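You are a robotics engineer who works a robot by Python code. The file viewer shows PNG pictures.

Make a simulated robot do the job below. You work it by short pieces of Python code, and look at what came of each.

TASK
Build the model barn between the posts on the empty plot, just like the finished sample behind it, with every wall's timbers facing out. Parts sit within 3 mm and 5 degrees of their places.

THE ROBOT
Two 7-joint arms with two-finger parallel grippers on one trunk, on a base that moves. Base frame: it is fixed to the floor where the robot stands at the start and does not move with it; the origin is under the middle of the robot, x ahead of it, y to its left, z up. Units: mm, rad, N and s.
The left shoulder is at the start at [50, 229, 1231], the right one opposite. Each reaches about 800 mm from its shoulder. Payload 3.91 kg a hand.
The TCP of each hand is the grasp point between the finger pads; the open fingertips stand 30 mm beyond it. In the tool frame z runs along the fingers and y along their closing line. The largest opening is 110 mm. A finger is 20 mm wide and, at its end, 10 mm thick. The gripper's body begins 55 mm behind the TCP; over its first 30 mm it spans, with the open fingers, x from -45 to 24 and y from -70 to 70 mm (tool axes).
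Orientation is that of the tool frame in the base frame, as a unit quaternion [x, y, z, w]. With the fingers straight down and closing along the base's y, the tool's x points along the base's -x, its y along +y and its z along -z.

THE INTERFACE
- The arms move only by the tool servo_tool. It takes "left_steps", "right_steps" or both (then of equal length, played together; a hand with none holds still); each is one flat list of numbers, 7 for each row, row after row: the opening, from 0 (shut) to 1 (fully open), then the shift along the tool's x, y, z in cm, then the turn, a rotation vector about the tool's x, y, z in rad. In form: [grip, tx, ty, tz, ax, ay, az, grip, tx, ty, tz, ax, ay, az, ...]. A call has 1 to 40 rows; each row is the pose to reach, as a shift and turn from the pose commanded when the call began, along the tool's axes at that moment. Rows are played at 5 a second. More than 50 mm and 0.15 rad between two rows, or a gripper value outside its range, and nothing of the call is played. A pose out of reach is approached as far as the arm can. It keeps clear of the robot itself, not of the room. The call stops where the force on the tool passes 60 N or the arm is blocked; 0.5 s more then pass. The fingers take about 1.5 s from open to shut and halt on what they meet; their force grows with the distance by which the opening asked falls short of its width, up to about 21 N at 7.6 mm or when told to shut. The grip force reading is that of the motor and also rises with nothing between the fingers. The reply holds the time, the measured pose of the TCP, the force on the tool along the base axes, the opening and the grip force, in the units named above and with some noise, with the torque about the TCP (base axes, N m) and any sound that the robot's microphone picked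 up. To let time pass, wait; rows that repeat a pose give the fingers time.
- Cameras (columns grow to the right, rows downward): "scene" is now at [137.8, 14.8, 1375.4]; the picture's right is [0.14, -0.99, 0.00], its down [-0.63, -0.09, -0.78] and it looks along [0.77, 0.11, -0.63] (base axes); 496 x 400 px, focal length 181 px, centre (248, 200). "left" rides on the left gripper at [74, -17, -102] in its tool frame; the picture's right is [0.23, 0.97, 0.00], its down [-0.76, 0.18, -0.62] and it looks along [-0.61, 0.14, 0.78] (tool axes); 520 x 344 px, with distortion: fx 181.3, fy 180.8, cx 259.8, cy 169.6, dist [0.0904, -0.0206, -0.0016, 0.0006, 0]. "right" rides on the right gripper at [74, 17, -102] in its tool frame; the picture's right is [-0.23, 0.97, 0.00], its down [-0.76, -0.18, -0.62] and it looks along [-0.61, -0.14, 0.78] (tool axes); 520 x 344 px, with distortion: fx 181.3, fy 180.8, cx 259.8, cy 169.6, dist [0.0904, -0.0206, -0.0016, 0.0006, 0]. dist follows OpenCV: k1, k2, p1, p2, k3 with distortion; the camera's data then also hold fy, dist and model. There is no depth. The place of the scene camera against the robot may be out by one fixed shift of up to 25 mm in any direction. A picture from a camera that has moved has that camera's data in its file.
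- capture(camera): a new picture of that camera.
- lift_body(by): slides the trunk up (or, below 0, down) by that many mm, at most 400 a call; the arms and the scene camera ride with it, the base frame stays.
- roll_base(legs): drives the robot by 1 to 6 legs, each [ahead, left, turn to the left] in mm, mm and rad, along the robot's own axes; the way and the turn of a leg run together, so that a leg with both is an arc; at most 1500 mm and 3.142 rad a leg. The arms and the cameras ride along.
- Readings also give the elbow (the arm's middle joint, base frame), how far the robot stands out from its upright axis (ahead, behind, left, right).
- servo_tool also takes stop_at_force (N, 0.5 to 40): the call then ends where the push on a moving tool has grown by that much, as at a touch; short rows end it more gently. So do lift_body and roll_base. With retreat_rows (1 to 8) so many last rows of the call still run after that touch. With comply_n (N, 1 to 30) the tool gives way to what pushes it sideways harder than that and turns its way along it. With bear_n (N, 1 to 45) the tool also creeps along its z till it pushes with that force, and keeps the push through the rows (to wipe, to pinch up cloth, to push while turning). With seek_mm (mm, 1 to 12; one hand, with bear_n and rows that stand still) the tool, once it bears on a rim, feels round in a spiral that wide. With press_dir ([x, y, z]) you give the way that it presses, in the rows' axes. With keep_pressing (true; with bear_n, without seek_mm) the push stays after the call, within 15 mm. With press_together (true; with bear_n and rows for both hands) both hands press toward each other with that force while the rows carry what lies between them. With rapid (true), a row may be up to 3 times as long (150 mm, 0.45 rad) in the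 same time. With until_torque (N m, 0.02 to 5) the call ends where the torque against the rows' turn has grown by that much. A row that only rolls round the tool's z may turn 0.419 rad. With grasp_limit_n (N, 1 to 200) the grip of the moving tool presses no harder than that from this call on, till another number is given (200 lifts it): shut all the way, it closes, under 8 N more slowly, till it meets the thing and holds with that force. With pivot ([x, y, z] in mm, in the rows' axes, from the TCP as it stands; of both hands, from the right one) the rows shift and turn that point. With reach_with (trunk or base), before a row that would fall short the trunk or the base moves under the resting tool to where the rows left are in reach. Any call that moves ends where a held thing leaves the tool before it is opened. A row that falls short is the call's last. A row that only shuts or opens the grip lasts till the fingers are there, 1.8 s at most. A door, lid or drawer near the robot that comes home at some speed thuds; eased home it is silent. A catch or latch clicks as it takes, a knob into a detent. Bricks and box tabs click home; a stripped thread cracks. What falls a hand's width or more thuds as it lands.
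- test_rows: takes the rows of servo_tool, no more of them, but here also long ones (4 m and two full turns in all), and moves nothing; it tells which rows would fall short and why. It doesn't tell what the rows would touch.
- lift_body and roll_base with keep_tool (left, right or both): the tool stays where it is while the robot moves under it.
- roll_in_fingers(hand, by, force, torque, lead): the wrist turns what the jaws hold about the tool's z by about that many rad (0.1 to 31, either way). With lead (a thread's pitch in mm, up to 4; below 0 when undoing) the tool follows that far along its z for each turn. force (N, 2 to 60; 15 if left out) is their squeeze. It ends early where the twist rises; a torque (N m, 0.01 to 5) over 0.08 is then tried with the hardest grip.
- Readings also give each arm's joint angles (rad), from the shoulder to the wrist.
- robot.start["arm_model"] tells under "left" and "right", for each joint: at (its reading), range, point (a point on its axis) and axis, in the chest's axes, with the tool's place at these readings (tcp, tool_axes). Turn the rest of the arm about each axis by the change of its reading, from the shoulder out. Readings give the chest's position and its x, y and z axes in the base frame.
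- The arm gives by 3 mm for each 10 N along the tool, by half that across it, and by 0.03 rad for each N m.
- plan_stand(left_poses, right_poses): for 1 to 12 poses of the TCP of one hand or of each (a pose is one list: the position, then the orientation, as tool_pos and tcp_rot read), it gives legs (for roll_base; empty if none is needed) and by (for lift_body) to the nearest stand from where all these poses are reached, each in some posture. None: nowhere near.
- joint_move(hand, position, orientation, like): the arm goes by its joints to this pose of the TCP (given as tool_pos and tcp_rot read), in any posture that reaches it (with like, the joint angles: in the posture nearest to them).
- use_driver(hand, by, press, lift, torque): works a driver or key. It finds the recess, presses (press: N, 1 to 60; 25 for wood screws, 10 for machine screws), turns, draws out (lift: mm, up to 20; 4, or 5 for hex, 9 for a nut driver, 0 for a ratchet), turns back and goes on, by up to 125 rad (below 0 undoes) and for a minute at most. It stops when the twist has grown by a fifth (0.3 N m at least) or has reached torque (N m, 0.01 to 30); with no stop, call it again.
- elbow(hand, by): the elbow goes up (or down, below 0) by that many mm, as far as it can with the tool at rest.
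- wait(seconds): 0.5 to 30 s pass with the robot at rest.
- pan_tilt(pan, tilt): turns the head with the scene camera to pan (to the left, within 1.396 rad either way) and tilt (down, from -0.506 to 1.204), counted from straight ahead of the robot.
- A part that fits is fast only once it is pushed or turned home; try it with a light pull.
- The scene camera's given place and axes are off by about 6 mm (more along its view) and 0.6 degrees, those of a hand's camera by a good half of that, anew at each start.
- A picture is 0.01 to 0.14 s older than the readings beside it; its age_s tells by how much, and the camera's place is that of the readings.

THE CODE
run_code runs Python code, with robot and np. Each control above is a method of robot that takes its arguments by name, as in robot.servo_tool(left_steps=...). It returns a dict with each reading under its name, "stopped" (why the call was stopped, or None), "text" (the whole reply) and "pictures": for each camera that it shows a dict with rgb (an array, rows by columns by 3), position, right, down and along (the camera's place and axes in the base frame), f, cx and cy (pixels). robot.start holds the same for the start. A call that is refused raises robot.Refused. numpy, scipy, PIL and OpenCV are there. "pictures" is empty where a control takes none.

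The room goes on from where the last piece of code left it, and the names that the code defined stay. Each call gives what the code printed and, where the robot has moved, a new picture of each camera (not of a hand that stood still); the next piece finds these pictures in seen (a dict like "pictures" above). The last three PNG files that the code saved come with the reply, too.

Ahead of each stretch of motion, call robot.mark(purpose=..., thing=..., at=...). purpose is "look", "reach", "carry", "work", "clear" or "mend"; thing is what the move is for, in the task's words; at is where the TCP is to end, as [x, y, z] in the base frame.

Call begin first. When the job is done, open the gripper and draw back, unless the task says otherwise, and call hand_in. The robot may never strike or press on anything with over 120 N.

Request:
begin()

```text
The code runs in /workdir/runs/start0.
t: 0.0
left_tool_pos: [404.3, 293.9, 1145.4]
left_tcp_rot: [0.001, 1.0, 0.0, -0.001]
left_contact_force: [-0.1, 0.2, -0.6]
left_torque: [0.01, -0.03, 0.0]
left_finger_gap: 110.1
left_grip_force: 0.1
left_joint angles: [-0.527, 2.238, 0.588, 1.951, 2.089, -1.332, 0.681]
left_elbow: [165.2, 466.5, 1395.6]
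right_tool_pos: [279.1, -70.3, 1096.4]
right_tcp_rot: [0.001, 1.0, 0.0, 0.0]
right_contact_force: [-0.5, 0.0, 0.5]
right_torque: [-0.01, -0.03, -0.02]
right_finger_gap: 110.2
right_grip_force: 0.1
right_joint angles: [2.812, 0.021, -2.463, 2.307, -0.386, 0.621, -2.176]
right_elbow: [164.9, -222.4, 1520.8]
trunk travel left (down, up): [-451.0, 52.0]
robot x, y, heading: [0.9, -1.9, -0.002]
stands out: [452.0, 295.0, 541.0, 295.0]
chest position: [1.3, 0.9, 1231.3]
chest axes: [[1.0, 0.0, 0.0], [0.0, 1.0, 0.0], [0.0, 0.0, 1.0]]
head pan, tilt: [0.136, 0.682]
at 0 s; pictures: scene, right, left
```

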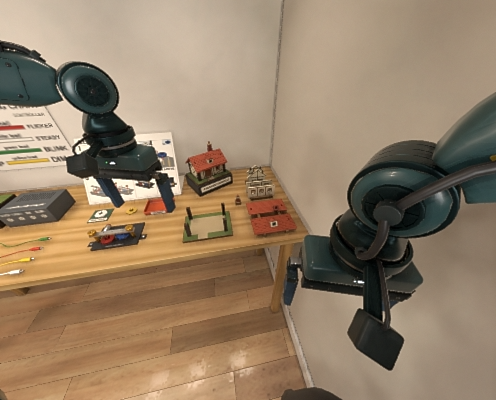

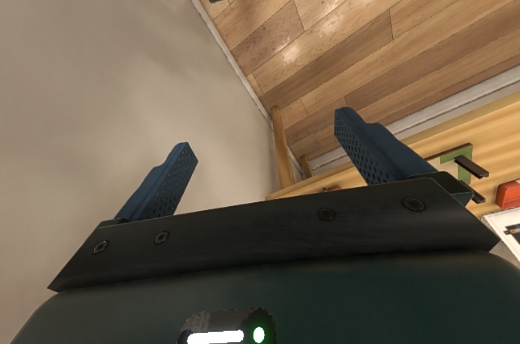

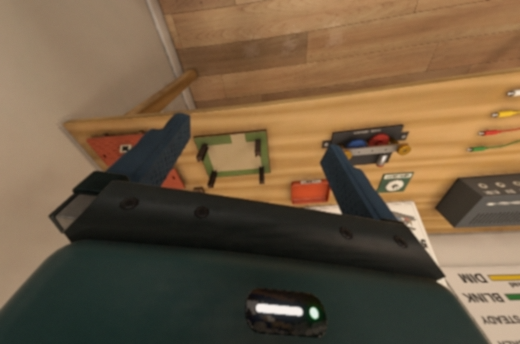

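```python
from PIL import Image
import cv2, json
print(robot.start.keys())
print(json.dumps(robot.start['arm_model'], default=lambda o: o.tolist())[:4000])
P = robot.start['pictures']
for k,v in P.items():
    print(k, {a:(b if a!='rgb' else b.shape) for a,b in v.items()})
def crop(p, box, s, name):
    im = Image.fromarray(p['rgb']).crop(box)
    im = im.resize((im.width*s, im.height*s), Image.BICUBIC)
    im.save(name)
crop(P['scene'], (160,125,320,260), 7, 'a.png')
crop(P['left'], (60,90,340,230), 4, 'b.png')
```

```text
dict_keys(['stopped', 'text', 't', 'left_tool_pos', 'left_tcp_rot', 'left_contact_force', 'left_torque', 'left_finger_gap', 'left_grip_force', 'left_joint angles', 'left_elbow', 'right_tool_pos', 'right_tcp_rot', 'right_contact_force', 'right_torque', 'right_finger_gap', 'right_grip_force', 'right_joint angles', 'right_elbow', 'trunk travel left (down, up)', 'robot x, y, heading', 'stands out', 'chest position', 'chest axes', 'head pan, tilt', 'pictures', 'arm_model'])
{"left": {"at": [-0.52674, 2.23751, 0.58853, 1.95163, 2.08846, -1.33151, 0.68033], "range": [[-1.15192, 2.96706], [-0.40143, 2.56563], [-2.56563, 2.56563], [0.03491, 2.51327], [-2.86234, 2.86234], [-2.00713, 2.00713], [-3.00197, 3.00197]], "point": [[50.0, 164.6, 0.0], [50.0, 229.0, 0.0], [78.9, 302.1, 49.7], [165.1, 465.8, 164.9], [250.4, 419.2, 151.8], [404.6, 294.6, 103.5], [404.6, 294.6, 48.5]], "axis": [[0.0, -1.0, 0.0], [0.8645, 0.0, -0.5027], [-0.3108, -0.7859, -0.5345], [0.1512, 0.5143, -0.8441], [-0.7556, 0.6107, 0.2367], [-0.6287, -0.7777, -0.0003], [-0.0004, -0.0001, 1.0]], "slides": [false, false, false, false, false, false, false], "tcp": [404.6, 294.6, -86.5], "tool_axes": [[-1.0, -0.0004, -0.0004], [-0.0004, 1.0, 0.0001], [0.0004, 0.0001, -1.0]]}, "right": {"at": [2.81138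, 0.02077, -2.46318, 2.3068, -0.38537, 0.62046, -2.1759], "range": [[-1.15192, 2.96706], [-0.40143, 2.56563], [-2.56563, 2.56563], [0.03491, 2.51327], [-2.86234, 2.86234], [-2.00713, 2.00713], [-3.00197, 3.00197]], "point": [[50.0, -164.6, 0.0], [50.0, -229.0, 0.0], [80.2, -230.9, 88.0], [165.3, -222.9, 288.4], [211.9, -168.8, 221.1], [279.5, -71.1, 55.3], [279.5, -71.1, 0.3]], "axis": [[0.0, -1.0, 0.0], [0.946, 0.0, -0.3243], [0.3242, -0.0208, 0.9458], [-0.5884, 0.7784, 0.2188], [0.3313, 0.4789, -0.8129], [-0.8225, 0.5688, -0.0001], [0.0007, 0.0008, -1.0]], "slides": [false, false, false, false, false, false, false], "tcp": [279.6, -70.9, -134.7], "tool_axes": [[-1.0, -0.0001, -0.0007], [-0.0001, 1.0, 0.0008], [0.0007, 0.0008, -1.0]]}}
scene {'position': array([ 137.8,   14.8, 1375.4]), 'right': array([ 0.1357, -0.9907,  0.    ]), 'down': array([-0.6253, -0.0856, -0.7757]), 'along': array([ 0.7685,  0.1053, -0.6311]), 'f': 180.9, 'cx': 248.0, 'cy': 200.0, 'age_s': 0.033, 'rgb': (400, 496, 3)}
right {'position': array([ 205.6,  -53.2, 1197.2]), 'right': array([0.2274, 0.9738, 0.0017]), 'down': array([ 0.7614, -0.1788,  0.6231]), 'along': array([ 0.6071, -0.1404, -0.7821]), 'f': 181.3, 'cx': 259.8, 'cy': 169.6, 'fy': 180.8, 'dist': array([ 0.0904, -0.0206, -0.0016,  0.0006,  0.    ]), 'model': 'radial', 'age_s': 0.045, 'rgb': (344, 520, 3)}
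left {'position': array([ 329.2,  276.8, 1247.1]), 'right': array([-2.269e-01,  9.739e-01, -3.000e-04]), 'down': array([0.761 , 0.1775, 0.624 ]), 'along': array([ 0.6078,  0.1413, -0.7814]), 'f': 181.3, 'cx': 259.8, 'cy': 169.6, 'fy': 180.8, 'dist': array([ 0.0904, -0.0206, -0.0016,  0.0006,  0.    ]), 'model': 'radial', 'age_s': 0.025, 'rgb': (344, 520, 3)}
at 0 s; pictures: a.png, b.png
```

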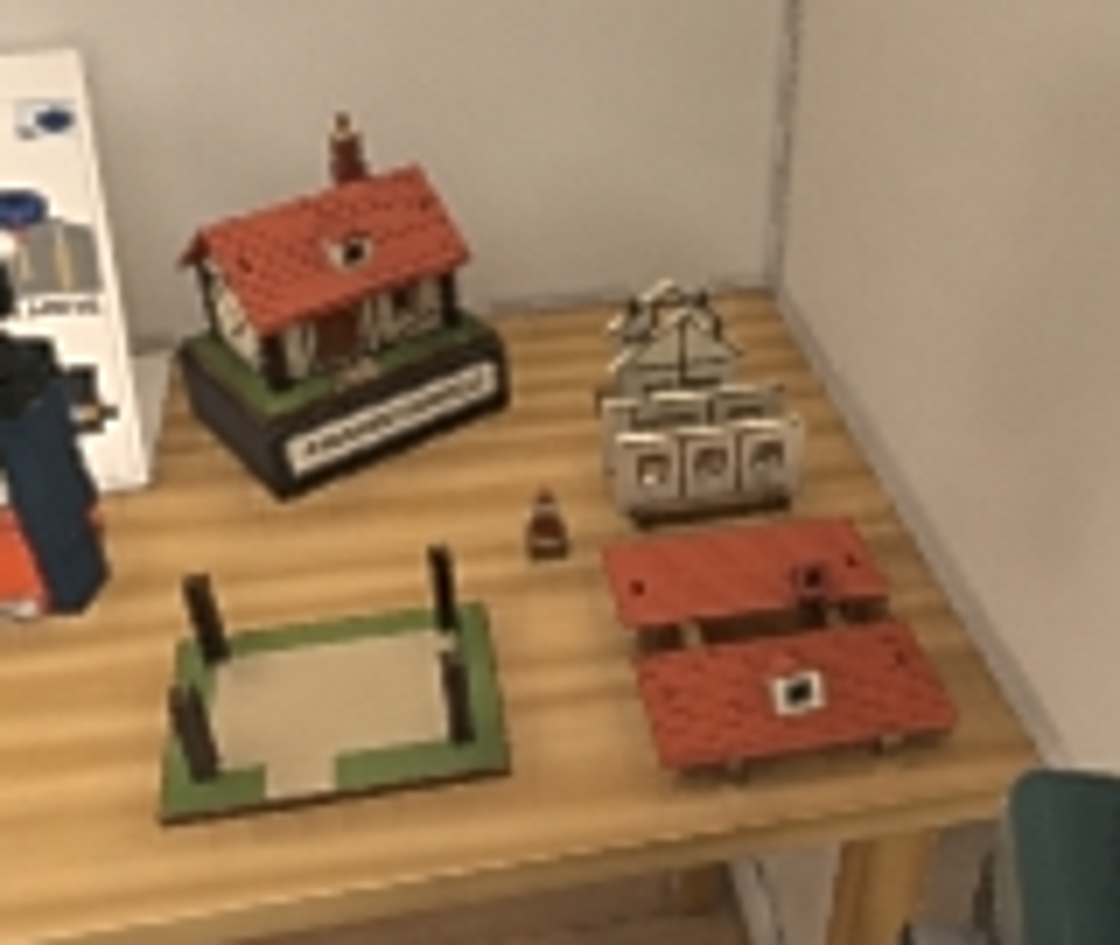

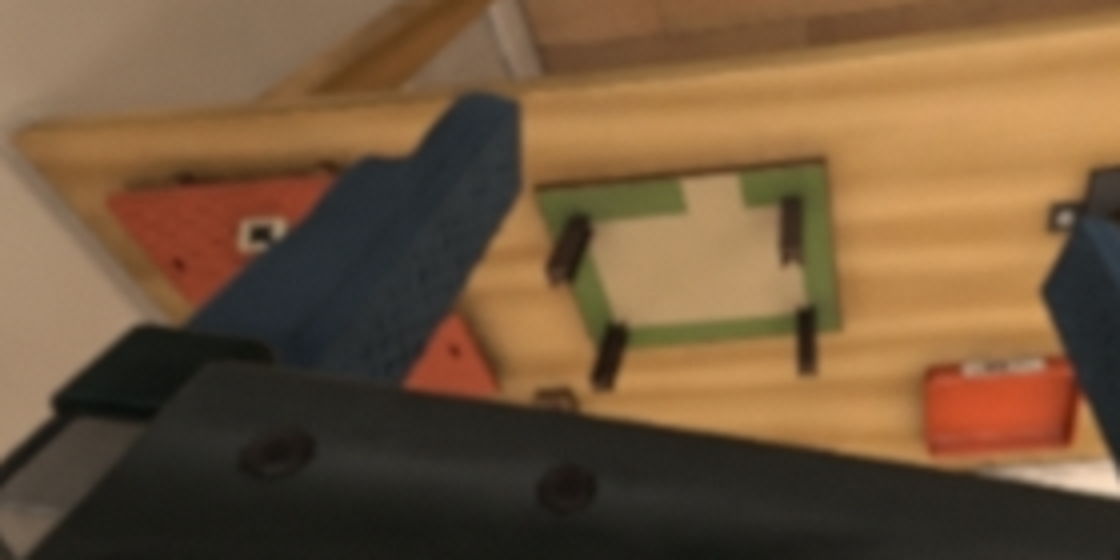

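```python
from scipy.spatial.transform import Rotation as Rot
def ray(p,u,v):
    fy=p.get('fy',p['f'])
    if 'dist' in p:
        K=np.array([[p['f'],0,p['cx']],[0,fy,p['cy']],[0,0,1.]])
        x,y=cv2.undistortPoints(np.array([[[u,v]]],float),K,np.array(p['dist'],float))[0,0]
    else:
        x=(u-p['cx'])/p['f']; y=(v-p['cy'])/fy
    d=np.array(p['along'])+x*np.array(p['right'])+y*np.array(p['down'])
    return np.array(p['position'],float), d/np.linalg.norm(d)
def proj(p,X):
    X=np.atleast_2d(np.array(X,float))-np.array(p['position'])
    z=X@np.array(p['along']); x=X@np.array(p['right'])/z; y=X@np.array(p['down'])/z
    fy=p.get('fy',p['f'])
    if 'dist' in p:
        k1,k2,p1,p2,k3=p['dist']; r2=x*x+y*y
        rad=1+k1*r2+k2*r2*r2+k3*r2**3
        x,y=x*rad+2*p1*x*y+p2*(r2+2*x*x), y*rad+p1*(r2+2*y*y)+2*p2*x*y
    return np.stack([p['cx']+p['f']*x,p['cy']+fy*y],1)
def tri(obs):
    A=np.zeros((3,3));b=np.zeros(3); R=[]
    for p,u,v in obs:
        o,d=ray(p,u,v); M=np.eye(3)-np.outer(d,d); A+=M; b+=M@o; R.append((o,M))
    X=np.linalg.solve(A,b)
    return X.round(1),[round(float(np.linalg.norm(M@(X-o))),1) for o,M in R]
def onz(p,u,v,z):
    o,d=ray(p,u,v); return (o+d*(z-o[2])/d[2]).round(1)
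S0=P['scene'];L0=P['left']
s=lambda x,y:(S0,160+x/7-.5,125+y/7-.5)
l=lambda x,y:(L0,60+x/4-.5,90+y/4-.5)
for n,a,b in [('plot NL',s(163,820),l(825,162)),('plot NR',s(508,770),l(538,190)),('plot FL',s(180,642),l(840,328)),('postNL top',s(182,688),l(792,260)),('postFL top',s(197,578),l(808,372)),('postNR top',s(452,655),l(560,278)),('postFR top',s(438,550),l(602,386)),('roof NR',s(957,720),l(108,197)),('roof win',s(797,692),l(262,234)),('table corner',s(1075,790),l(15,133))]:
    print(n,tri([a,b]))
```

```text
plot NL (array([556.7, 343.1, 778.1]), [5.5, 5.5])
plot NR (array([622.9, 150.2, 778.7]), [2.5, 2.5])
plot FL (array([705.7, 395.7, 771.1]), [4.7, 4.7])
postNL top (array([594.4, 329.5, 851.2]), [4.8, 4.8])
postFL top (array([702.7, 367.3, 835.6]), [3.9, 3.9])
postNR top (array([642.5, 183.5, 851.1]), [3.3, 3.3])
postFR top (array([740.2, 216.3, 846.7]), [2.3, 2.3])
roof NR (array([ 686.6, -117.9,  794.4]), [1.8, 1.8])
roof win (array([682.1, -19.3, 809.7]), [1.8, 1.8])
table corner (array([ 680.1, -197.1,  750.2]), [1.2, 1.2])
at 0 s; pictures: none, as the robot has not moved
```

```python
def ortho(p,z,x0,x1,y0,y1,res,th=0.,grid=50):
    # picture with +u up and +v to the left, in a frame turned by th
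    us=np.arange(x1,x0,-res); vs=np.arange(y1,y0,-res)
    U,V=np.meshgrid(us,vs,indexing='ij')
    c,s_=np.cos(th),np.sin(th)
    X=np.stack([U*c-V*s_,U*s_+V*c,np.full_like(U,z)],-1).reshape(-1,3)
    uv=proj(p,X).astype(np.float32).reshape(U.shape+(2,))
    im=cv2.remap(p['rgb'],uv[...,0],uv[...,1],cv2.INTER_CUBIC)
    if grid:
        for u in np.arange(np.ceil(x0/grid)*grid,x1,grid):
            r=int((x1-u)/res); cv2.line(im,(0,r),(12,r),(0,255,255),1); cv2.putText(im,str(int(u)),(14,r+4),0,0.4,(0,255,255),1)
            for v in np.arange(np.ceil(y0/grid)*grid,y1,grid):
                cv2.circle(im,(int((y1-v)/res),r),1,(0,255,255),-1)
        for v in np.arange(np.ceil(y0/grid)*grid,y1,grid):
            r=int((y1-v)/res); cv2.line(im,(r,0),(r,12),(0,255,255),1); cv2.putText(im,str(int(v)),(r-12,24),0,0.4,(0,255,255),1)
    return im
def avgcap(cam,n=6):
    ps=[robot.capture(camera=cam)['pictures'][cam] for i in range(n)]
    p=dict(ps[-1]); p['rgb']=np.mean([q['rgb'].astype(float) for q in ps],0).round().astype(np.uint8)
    for k in ['position','right','down','along']:
        p[k]=np.mean([q[k] for q in ps],0)
    return p
S0=avgcap('scene')
Image.fromarray(ortho(S0,765,450,1250,-550,600,1.0,0.33,100)).save('a.png')
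crop(S0,(0,0,496,400),3,'b.png')
```

```text
at 0 s; pictures: a.png, b.png
```

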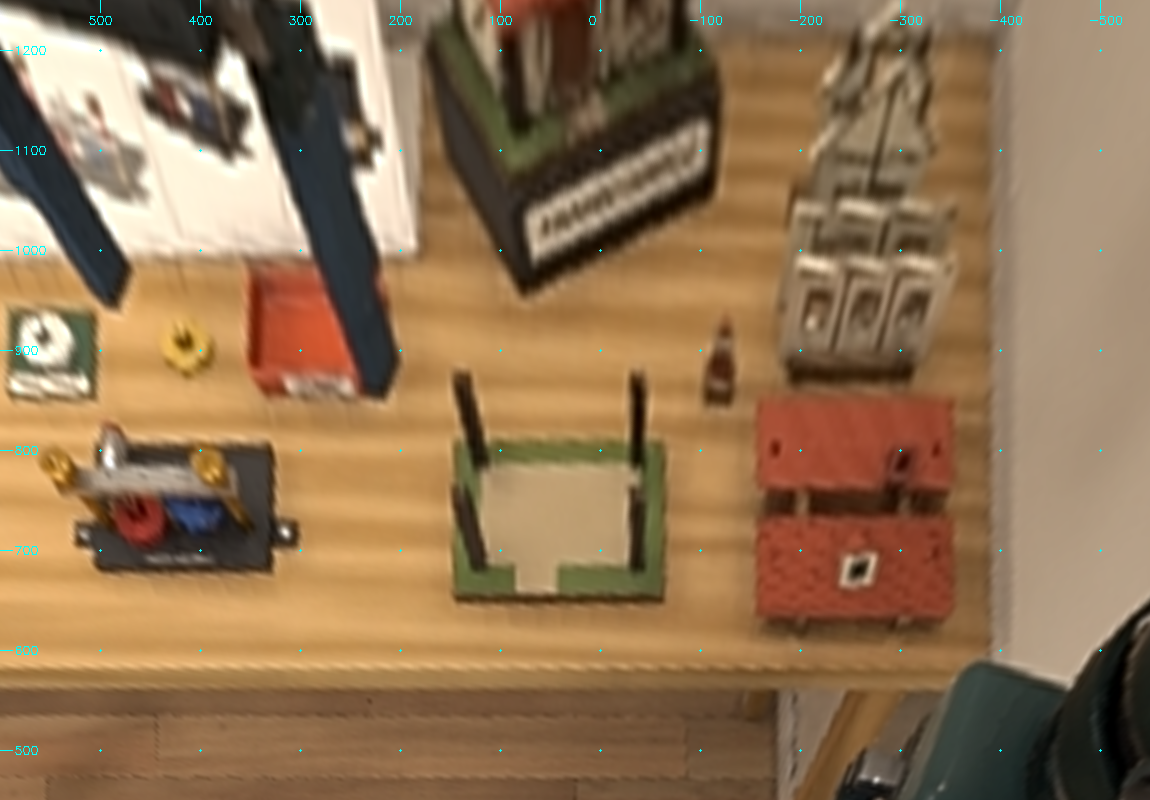

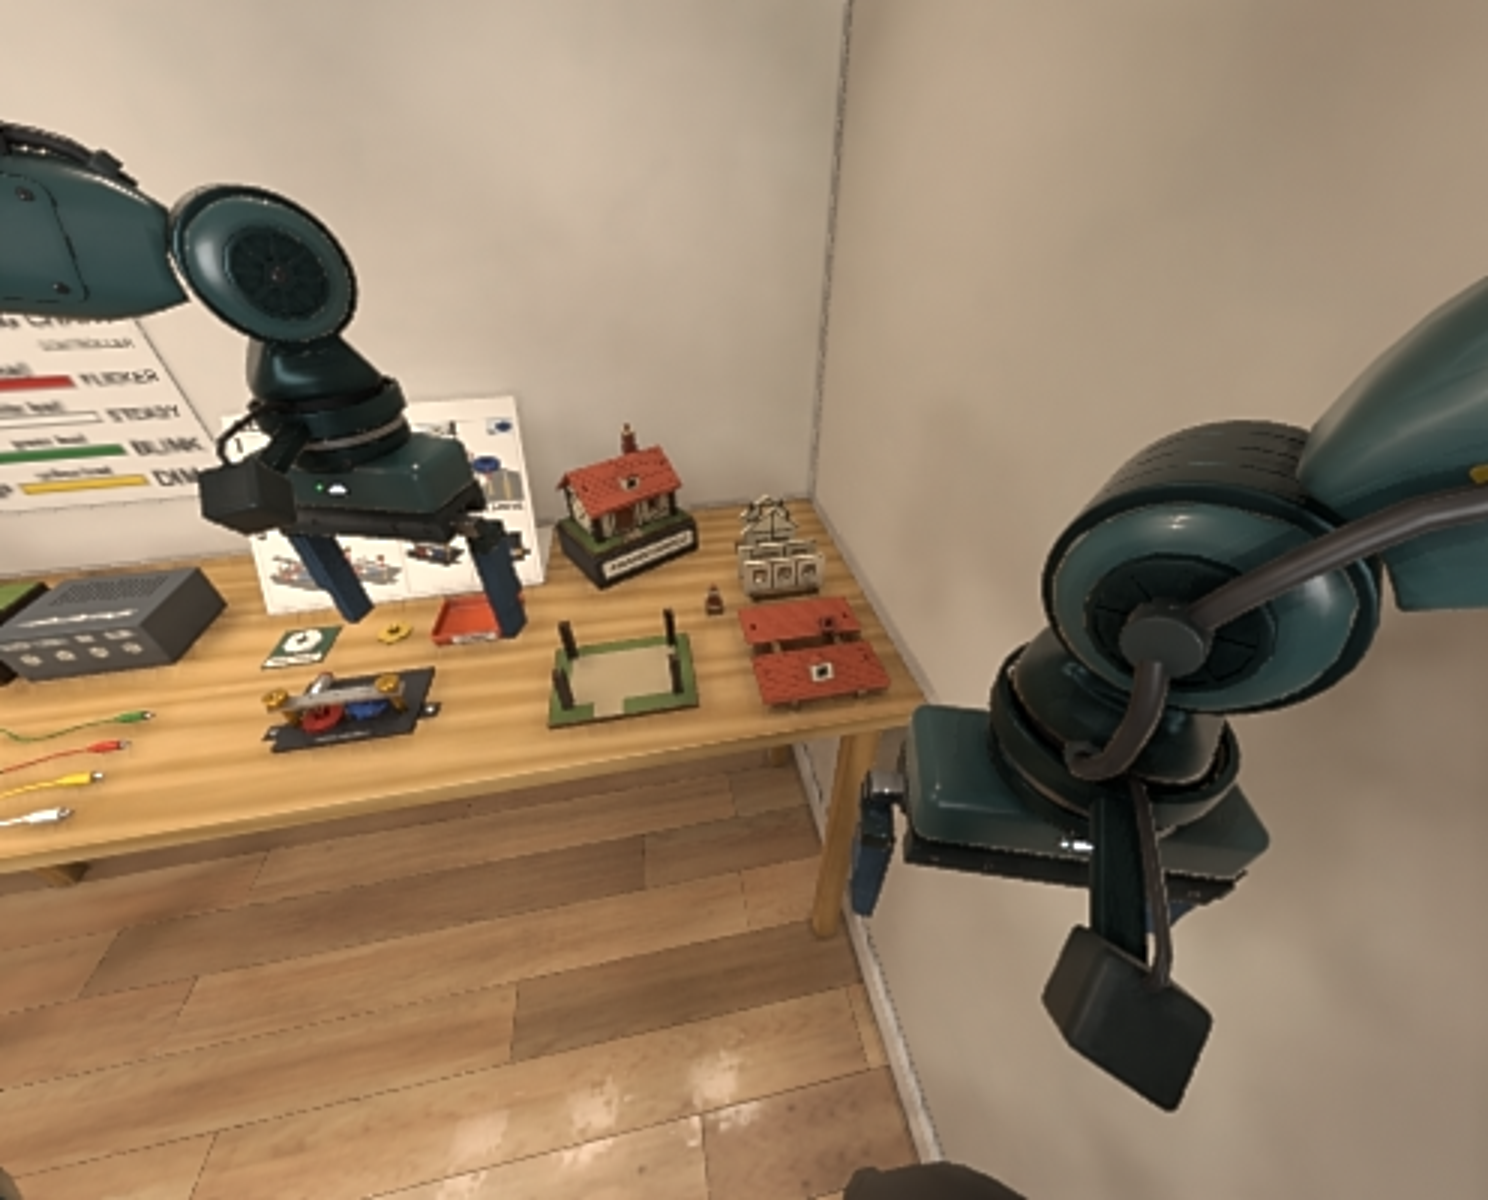

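```python
robot.mark(purpose='look',thing='empty plot and parts',at=[279,-70,1096])
r=robot.pan_tilt(pan=0.0,tilt=1.1)
print(r['text'])
S1=avgcap('scene',4)
print({a:b for a,b in S1.items() if a!='rgb'})
crop(S1,(0,0,496,400),2,'a.png')
```

```text
t: 1.3
left_tool_pos: [404.3, 293.9, 1145.4]
left_tcp_rot: [0.001, 1.0, 0.0, -0.001]
left_contact_force: [-0.9, 0.7, 0.6]
left_torque: [0.02, -0.04, 0.01]
left_finger_gap: 110.1
left_grip_force: 0.1
left_joint angles: [-0.527, 2.238, 0.588, 1.951, 2.089, -1.332, 0.681]
left_elbow: [165.2, 466.5, 1395.6]
right_tool_pos: [279.1, -70.3, 1096.4]
right_tcp_rot: [0.001, 1.0, 0.0, 0.0]
right_contact_force: [0.6, 0.2, 0.2]
right_torque: [0.02, -0.02, 0.01]
right_finger_gap: 110.2
right_grip_force: 0.1
right_joint angles: [2.812, 0.021, -2.463, 2.307, -0.386, 0.62, -2.176]
right_elbow: [164.9, -222.4, 1520.8]
trunk travel left (down, up): [-451.0, 52.0]
robot x, y, heading: [0.9, -1.9, -0.002]
stands out: [452.0, 295.0, 541.0, 295.0]
chest position: [1.3, 0.9, 1231.3]
chest axes: [[1.0, 0.0, 0.0], [0.0, 1.0, 0.0], [0.0, 0.0, 1.0]]
head pan, tilt: [0.0, 1.098]
{'position': array([ 1.066e+02, -1.000e-01,  1.336e+03]), 'right': array([-8.e-04, -1.e+00,  0.e+00]), 'down': array([-8.904e-01,  7.000e-04, -4.551e-01]), 'along': array([ 4.551e-01, -4.000e-04, -8.904e-01]), 'f': 180.9, 'cx': 248.0, 'cy': 200.0, 'age_s': 0.019}
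at 1 s; pictures: scene, a.png
```

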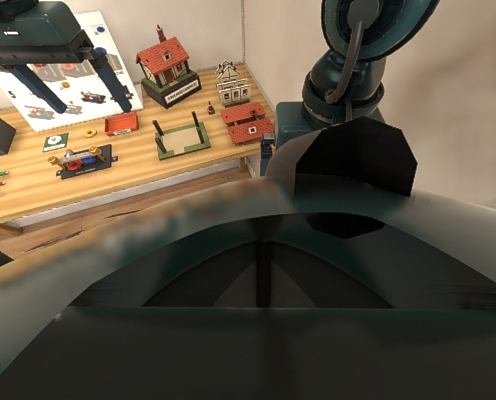

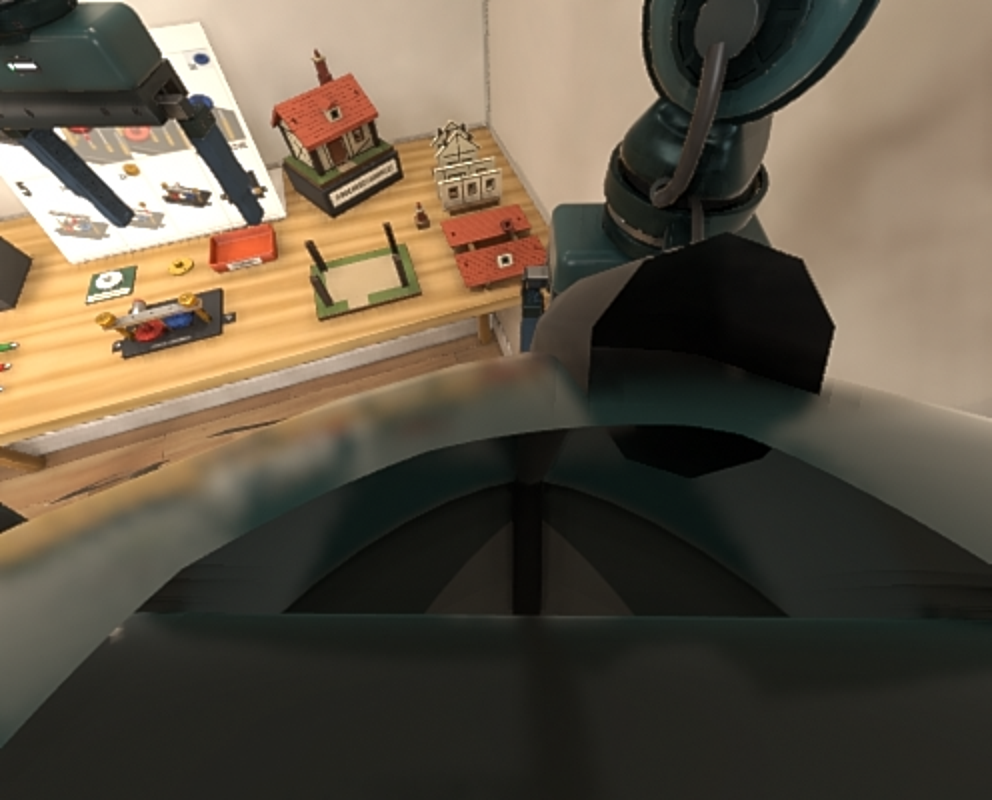

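```python
TH=0.33
def R2B(p): 
    c,s_=np.cos(TH),np.sin(TH); p=np.array(p,float); return np.array([p[0]*c-p[1]*s_,p[0]*s_+p[1]*c,p[2]])
def B2R(p):
    c,s_=np.cos(TH),np.sin(TH); p=np.array(p,float); return np.array([p[0]*c+p[1]*s_,-p[0]*s_+p[1]*c,p[2]])
print('leg',B2R(onz(S0,274,311,0)), 'skirting',B2R(onz(S0,308,397,0)),B2R(onz(S0,283,311,0)))
print('wheel', onz(S0,300,390,250))
DOWN=Rot.from_quat([0,1,0,0])
def ori(yaw): return Rot.from_euler('z',TH+yaw)*DOWN   # yaw 0: camera toward the robot, closing along v
def pose(p,R): return list(R2B(p))+list(R.as_quat())
ps=[pose([1028,-250,860],ori(-np.pi/2)),pose([1028,-250,990],ori(-np.pi/2)),pose([780,40,830],ori(-np.pi/2)),pose([680,40,830],ori(-np.pi/2)),pose([730,115,860],ori(0)),pose([660,-250,820],ori(0))]
r=robot.plan_stand(right_poses=[[float(a) for a in p] for p in ps]); print(r['text'])
```

```text
leg [ 574.29155185 -298.71302863    0.        ] skirting [ 156.40400781 -349.75350798    0.        ] [ 562.3744699  -359.42738572    0.        ]
wheel [ 255.1 -194.9  250. ]
legs: [[375.0, 150.0, 0.0], [0.0, 0.0, 0.524]]
by: 0.0
at 1 s; pictures: scene
```

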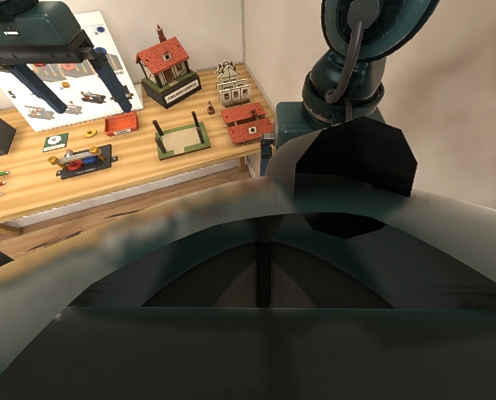

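```python
robot.mark(purpose='reach',thing='barn walls in the rack',at=[497,180,1096])
r=robot.pan_tilt(pan=0.0,tilt=0.72)
r=robot.roll_base(legs=[[234.5,122,0.332]])
print(r['text'])
S2=avgcap('scene'); L2=avgcap('left'); R2=avgcap('right')
crop(S2,(0,0,496,400),2,'a.png'); crop(R2,(0,0,520,344),2,'b.png'); crop(L2,(0,0,520,344),2,'c.png')
```

```text
t: 4.9
left_tool_pos: [500.1, 566.5, 1144.6]
left_tcp_rot: [-0.166, 0.986, 0.001, 0.0]
left_contact_force: [-0.6, -0.9, -0.1]
left_torque: [-0.02, -0.05, 0.01]
left_finger_gap: 110.1
left_grip_force: 0.1
left_joint angles: [-0.527, 2.238, 0.588, 1.951, 2.089, -1.332, 0.681]
left_elbow: [217.5, 649.9, 1395.7]
right_tool_pos: [501.1, 180.6, 1095.8]
right_tcp_rot: [-0.165, 0.986, 0.0, 0.0]
right_contact_force: [-0.4, -0.1, 0.1]
right_torque: [0.0, 0.0, -0.02]
right_finger_gap: 110.2
right_grip_force: 0.1
right_joint angles: [2.812, 0.021, -2.463, 2.307, -0.386, 0.621, -2.176]
right_elbow: [443.5, -0.9, 1517.8]
trunk travel left (down, up): [-451.0, 52.0]
robot x, y, heading: [215.5, 158.5, 0.332]
stands out: [452.0, 295.0, 540.0, 295.0]
chest position: [213.8, 155.8, 1232.0]
chest axes: [[0.9453, 0.3262, 0.0003], [-0.3262, 0.9453, 0.0003], [-0.0002, -0.0004, 1.0]]
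head pan, tilt: [-0.002, 0.723]
at 5 s; pictures: scene, right, left, a.png, b.png, c.png
```

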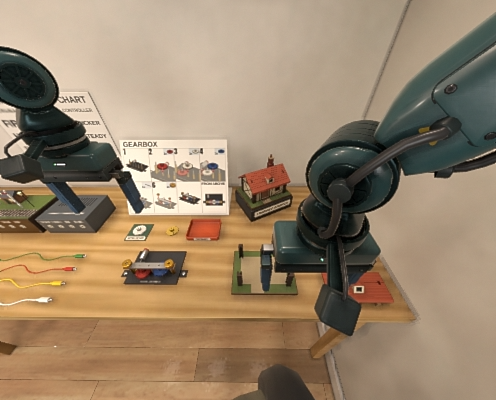

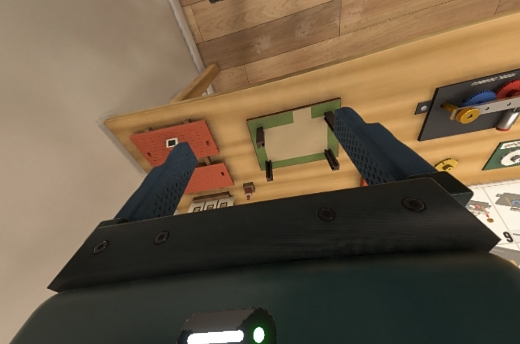

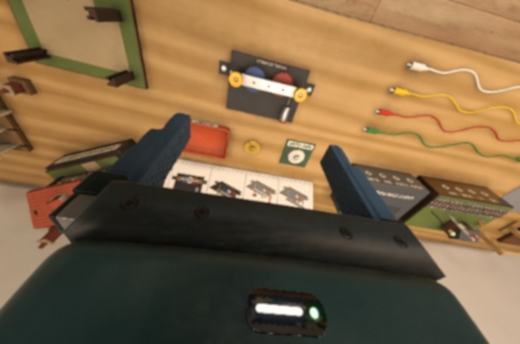

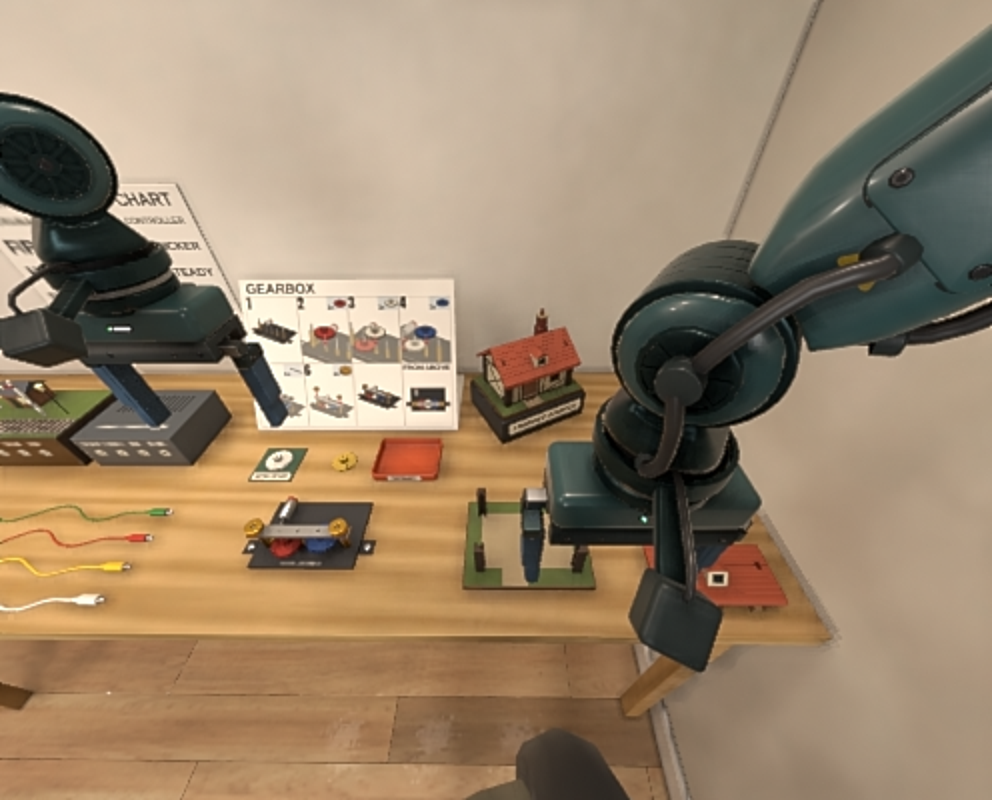

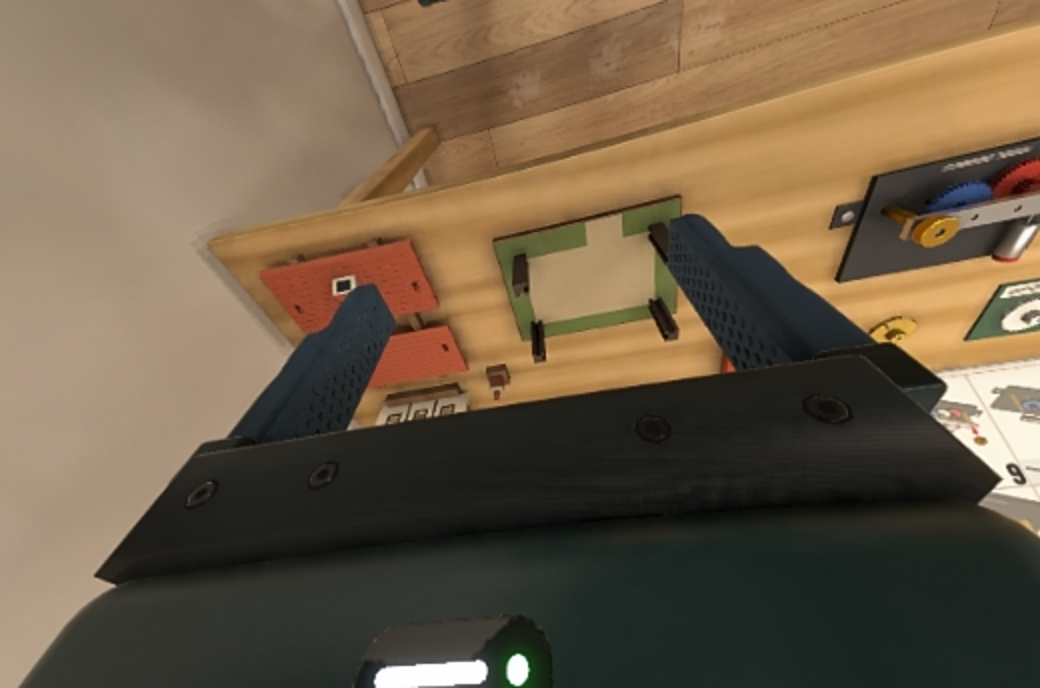

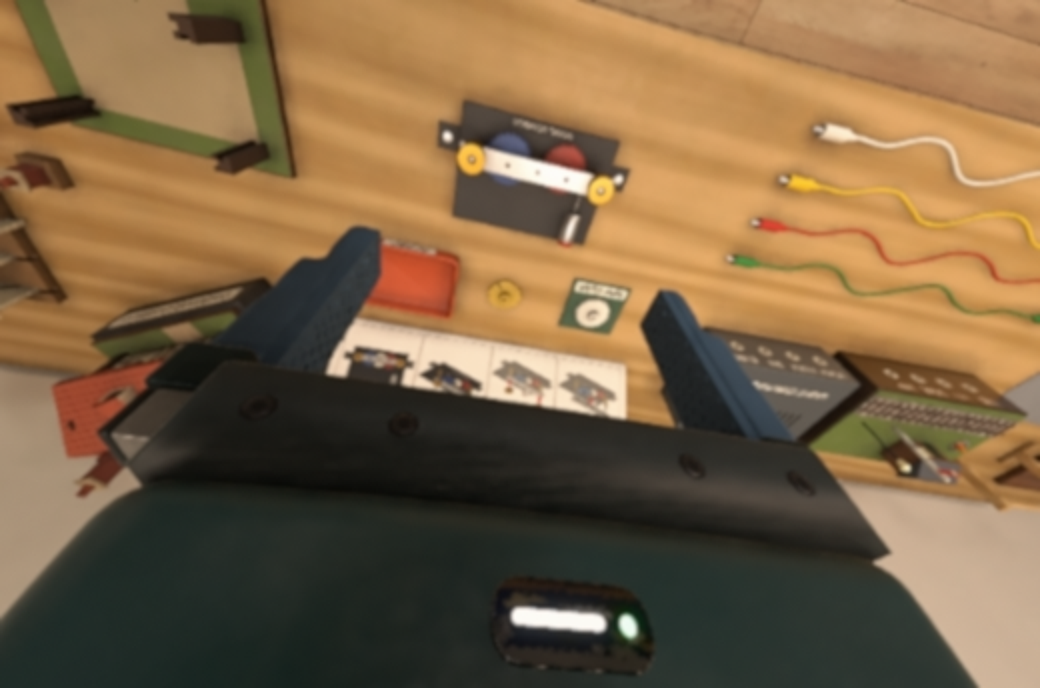

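```python
crop(S2,(225,145,305,230),11,'a.png'); crop(R2,(120,90,360,225),5,'b.png'); crop(L2,(0,0,170,260),4,'c.png')
print(B2R(onz(S2,283,368,250)),B2R(onz(S2,240,398,250)))
```

```text
[502.97799138 -80.4261163  250.        ] [410.33139752 112.61120819 250.        ]
at 5 s; pictures: a.png, b.png, c.png
```

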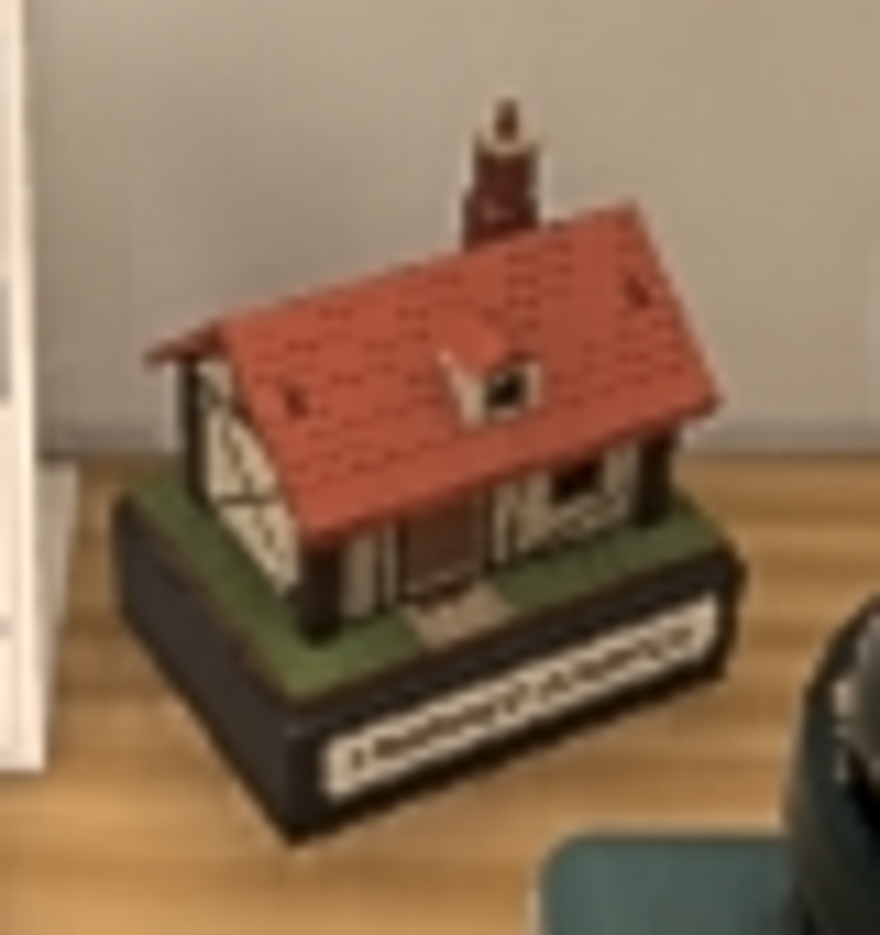

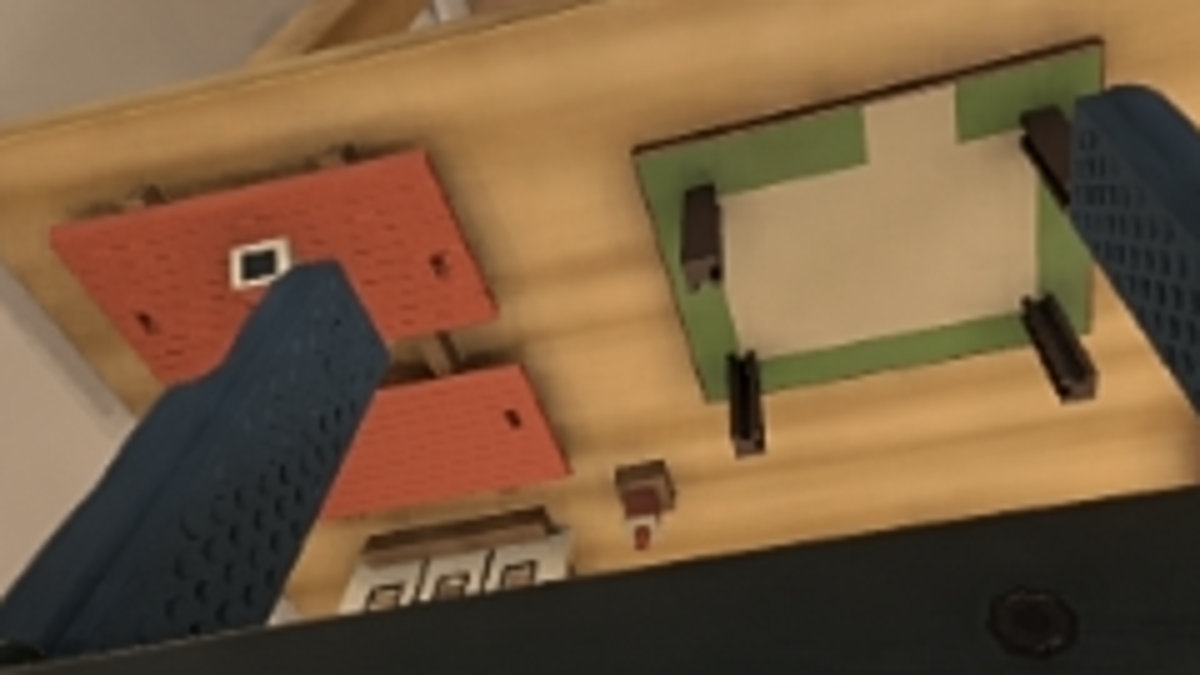

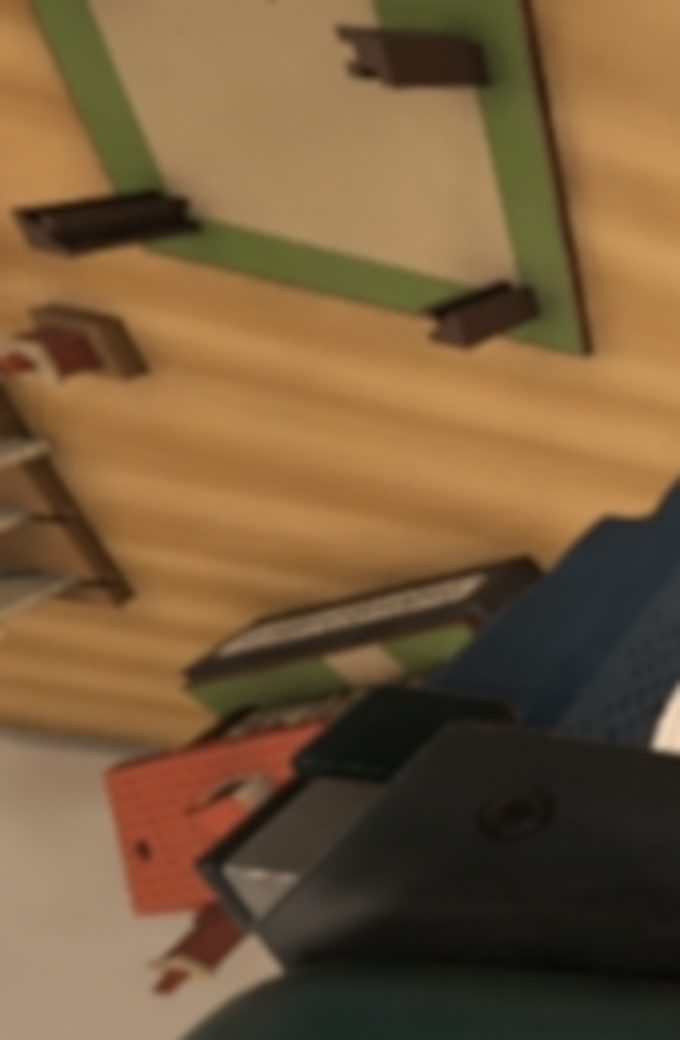

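```python
robot.mark(purpose='reach',thing='barn walls in the rack',at=[666,238,1096])
r=robot.roll_base(legs=[[172,0,0]])
print(r['text'])
S3=avgcap('scene'); L3=avgcap('left'); R3=avgcap('right')
crop(S3,(0,0,496,400),2,'a.png'); crop(R3,(100,0,420,240),4,'b.png'); crop(L3,(0,0,520,344),2,'c.png')
```

```text
t: 6.7
left_tool_pos: [659.4, 622.9, 1143.9]
left_tcp_rot: [-0.167, 0.986, 0.001, 0.0]
left_contact_force: [0.4, -0.9, 0.0]
left_torque: [0.02, -0.02, 0.0]
left_finger_gap: 110.1
left_grip_force: 0.1
left_joint angles: [-0.527, 2.238, 0.588, 1.951, 2.087, -1.332, 0.681]
left_elbow: [375.0, 707.9, 1398.1]
right_tool_pos: [662.7, 237.5, 1095.7]
right_tcp_rot: [-0.168, 0.986, 0.001, 0.0]
right_contact_force: [0.2, 0.0, -0.4]
right_torque: [-0.01, 0.0, -0.01]
right_finger_gap: 110.2
right_grip_force: 0.1
right_joint angles: [2.812, 0.021, -2.463, 2.307, -0.386, 0.62, -2.176]
right_elbow: [605.5, 55.2, 1520.1]
trunk travel left (down, up): [-451.0, 52.0]
robot x, y, heading: [373.0, 213.2, 0.336]
stands out: [453.0, 295.0, 541.0, 295.0]
chest position: [375.5, 212.2, 1231.8]
chest axes: [[0.944, 0.3298, -0.0005], [-0.3298, 0.944, 0.0], [0.0004, 0.0002, 1.0]]
head pan, tilt: [-0.002, 0.723]
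at 7 s; pictures: scene, right, left, a.png, b.png, c.png
```

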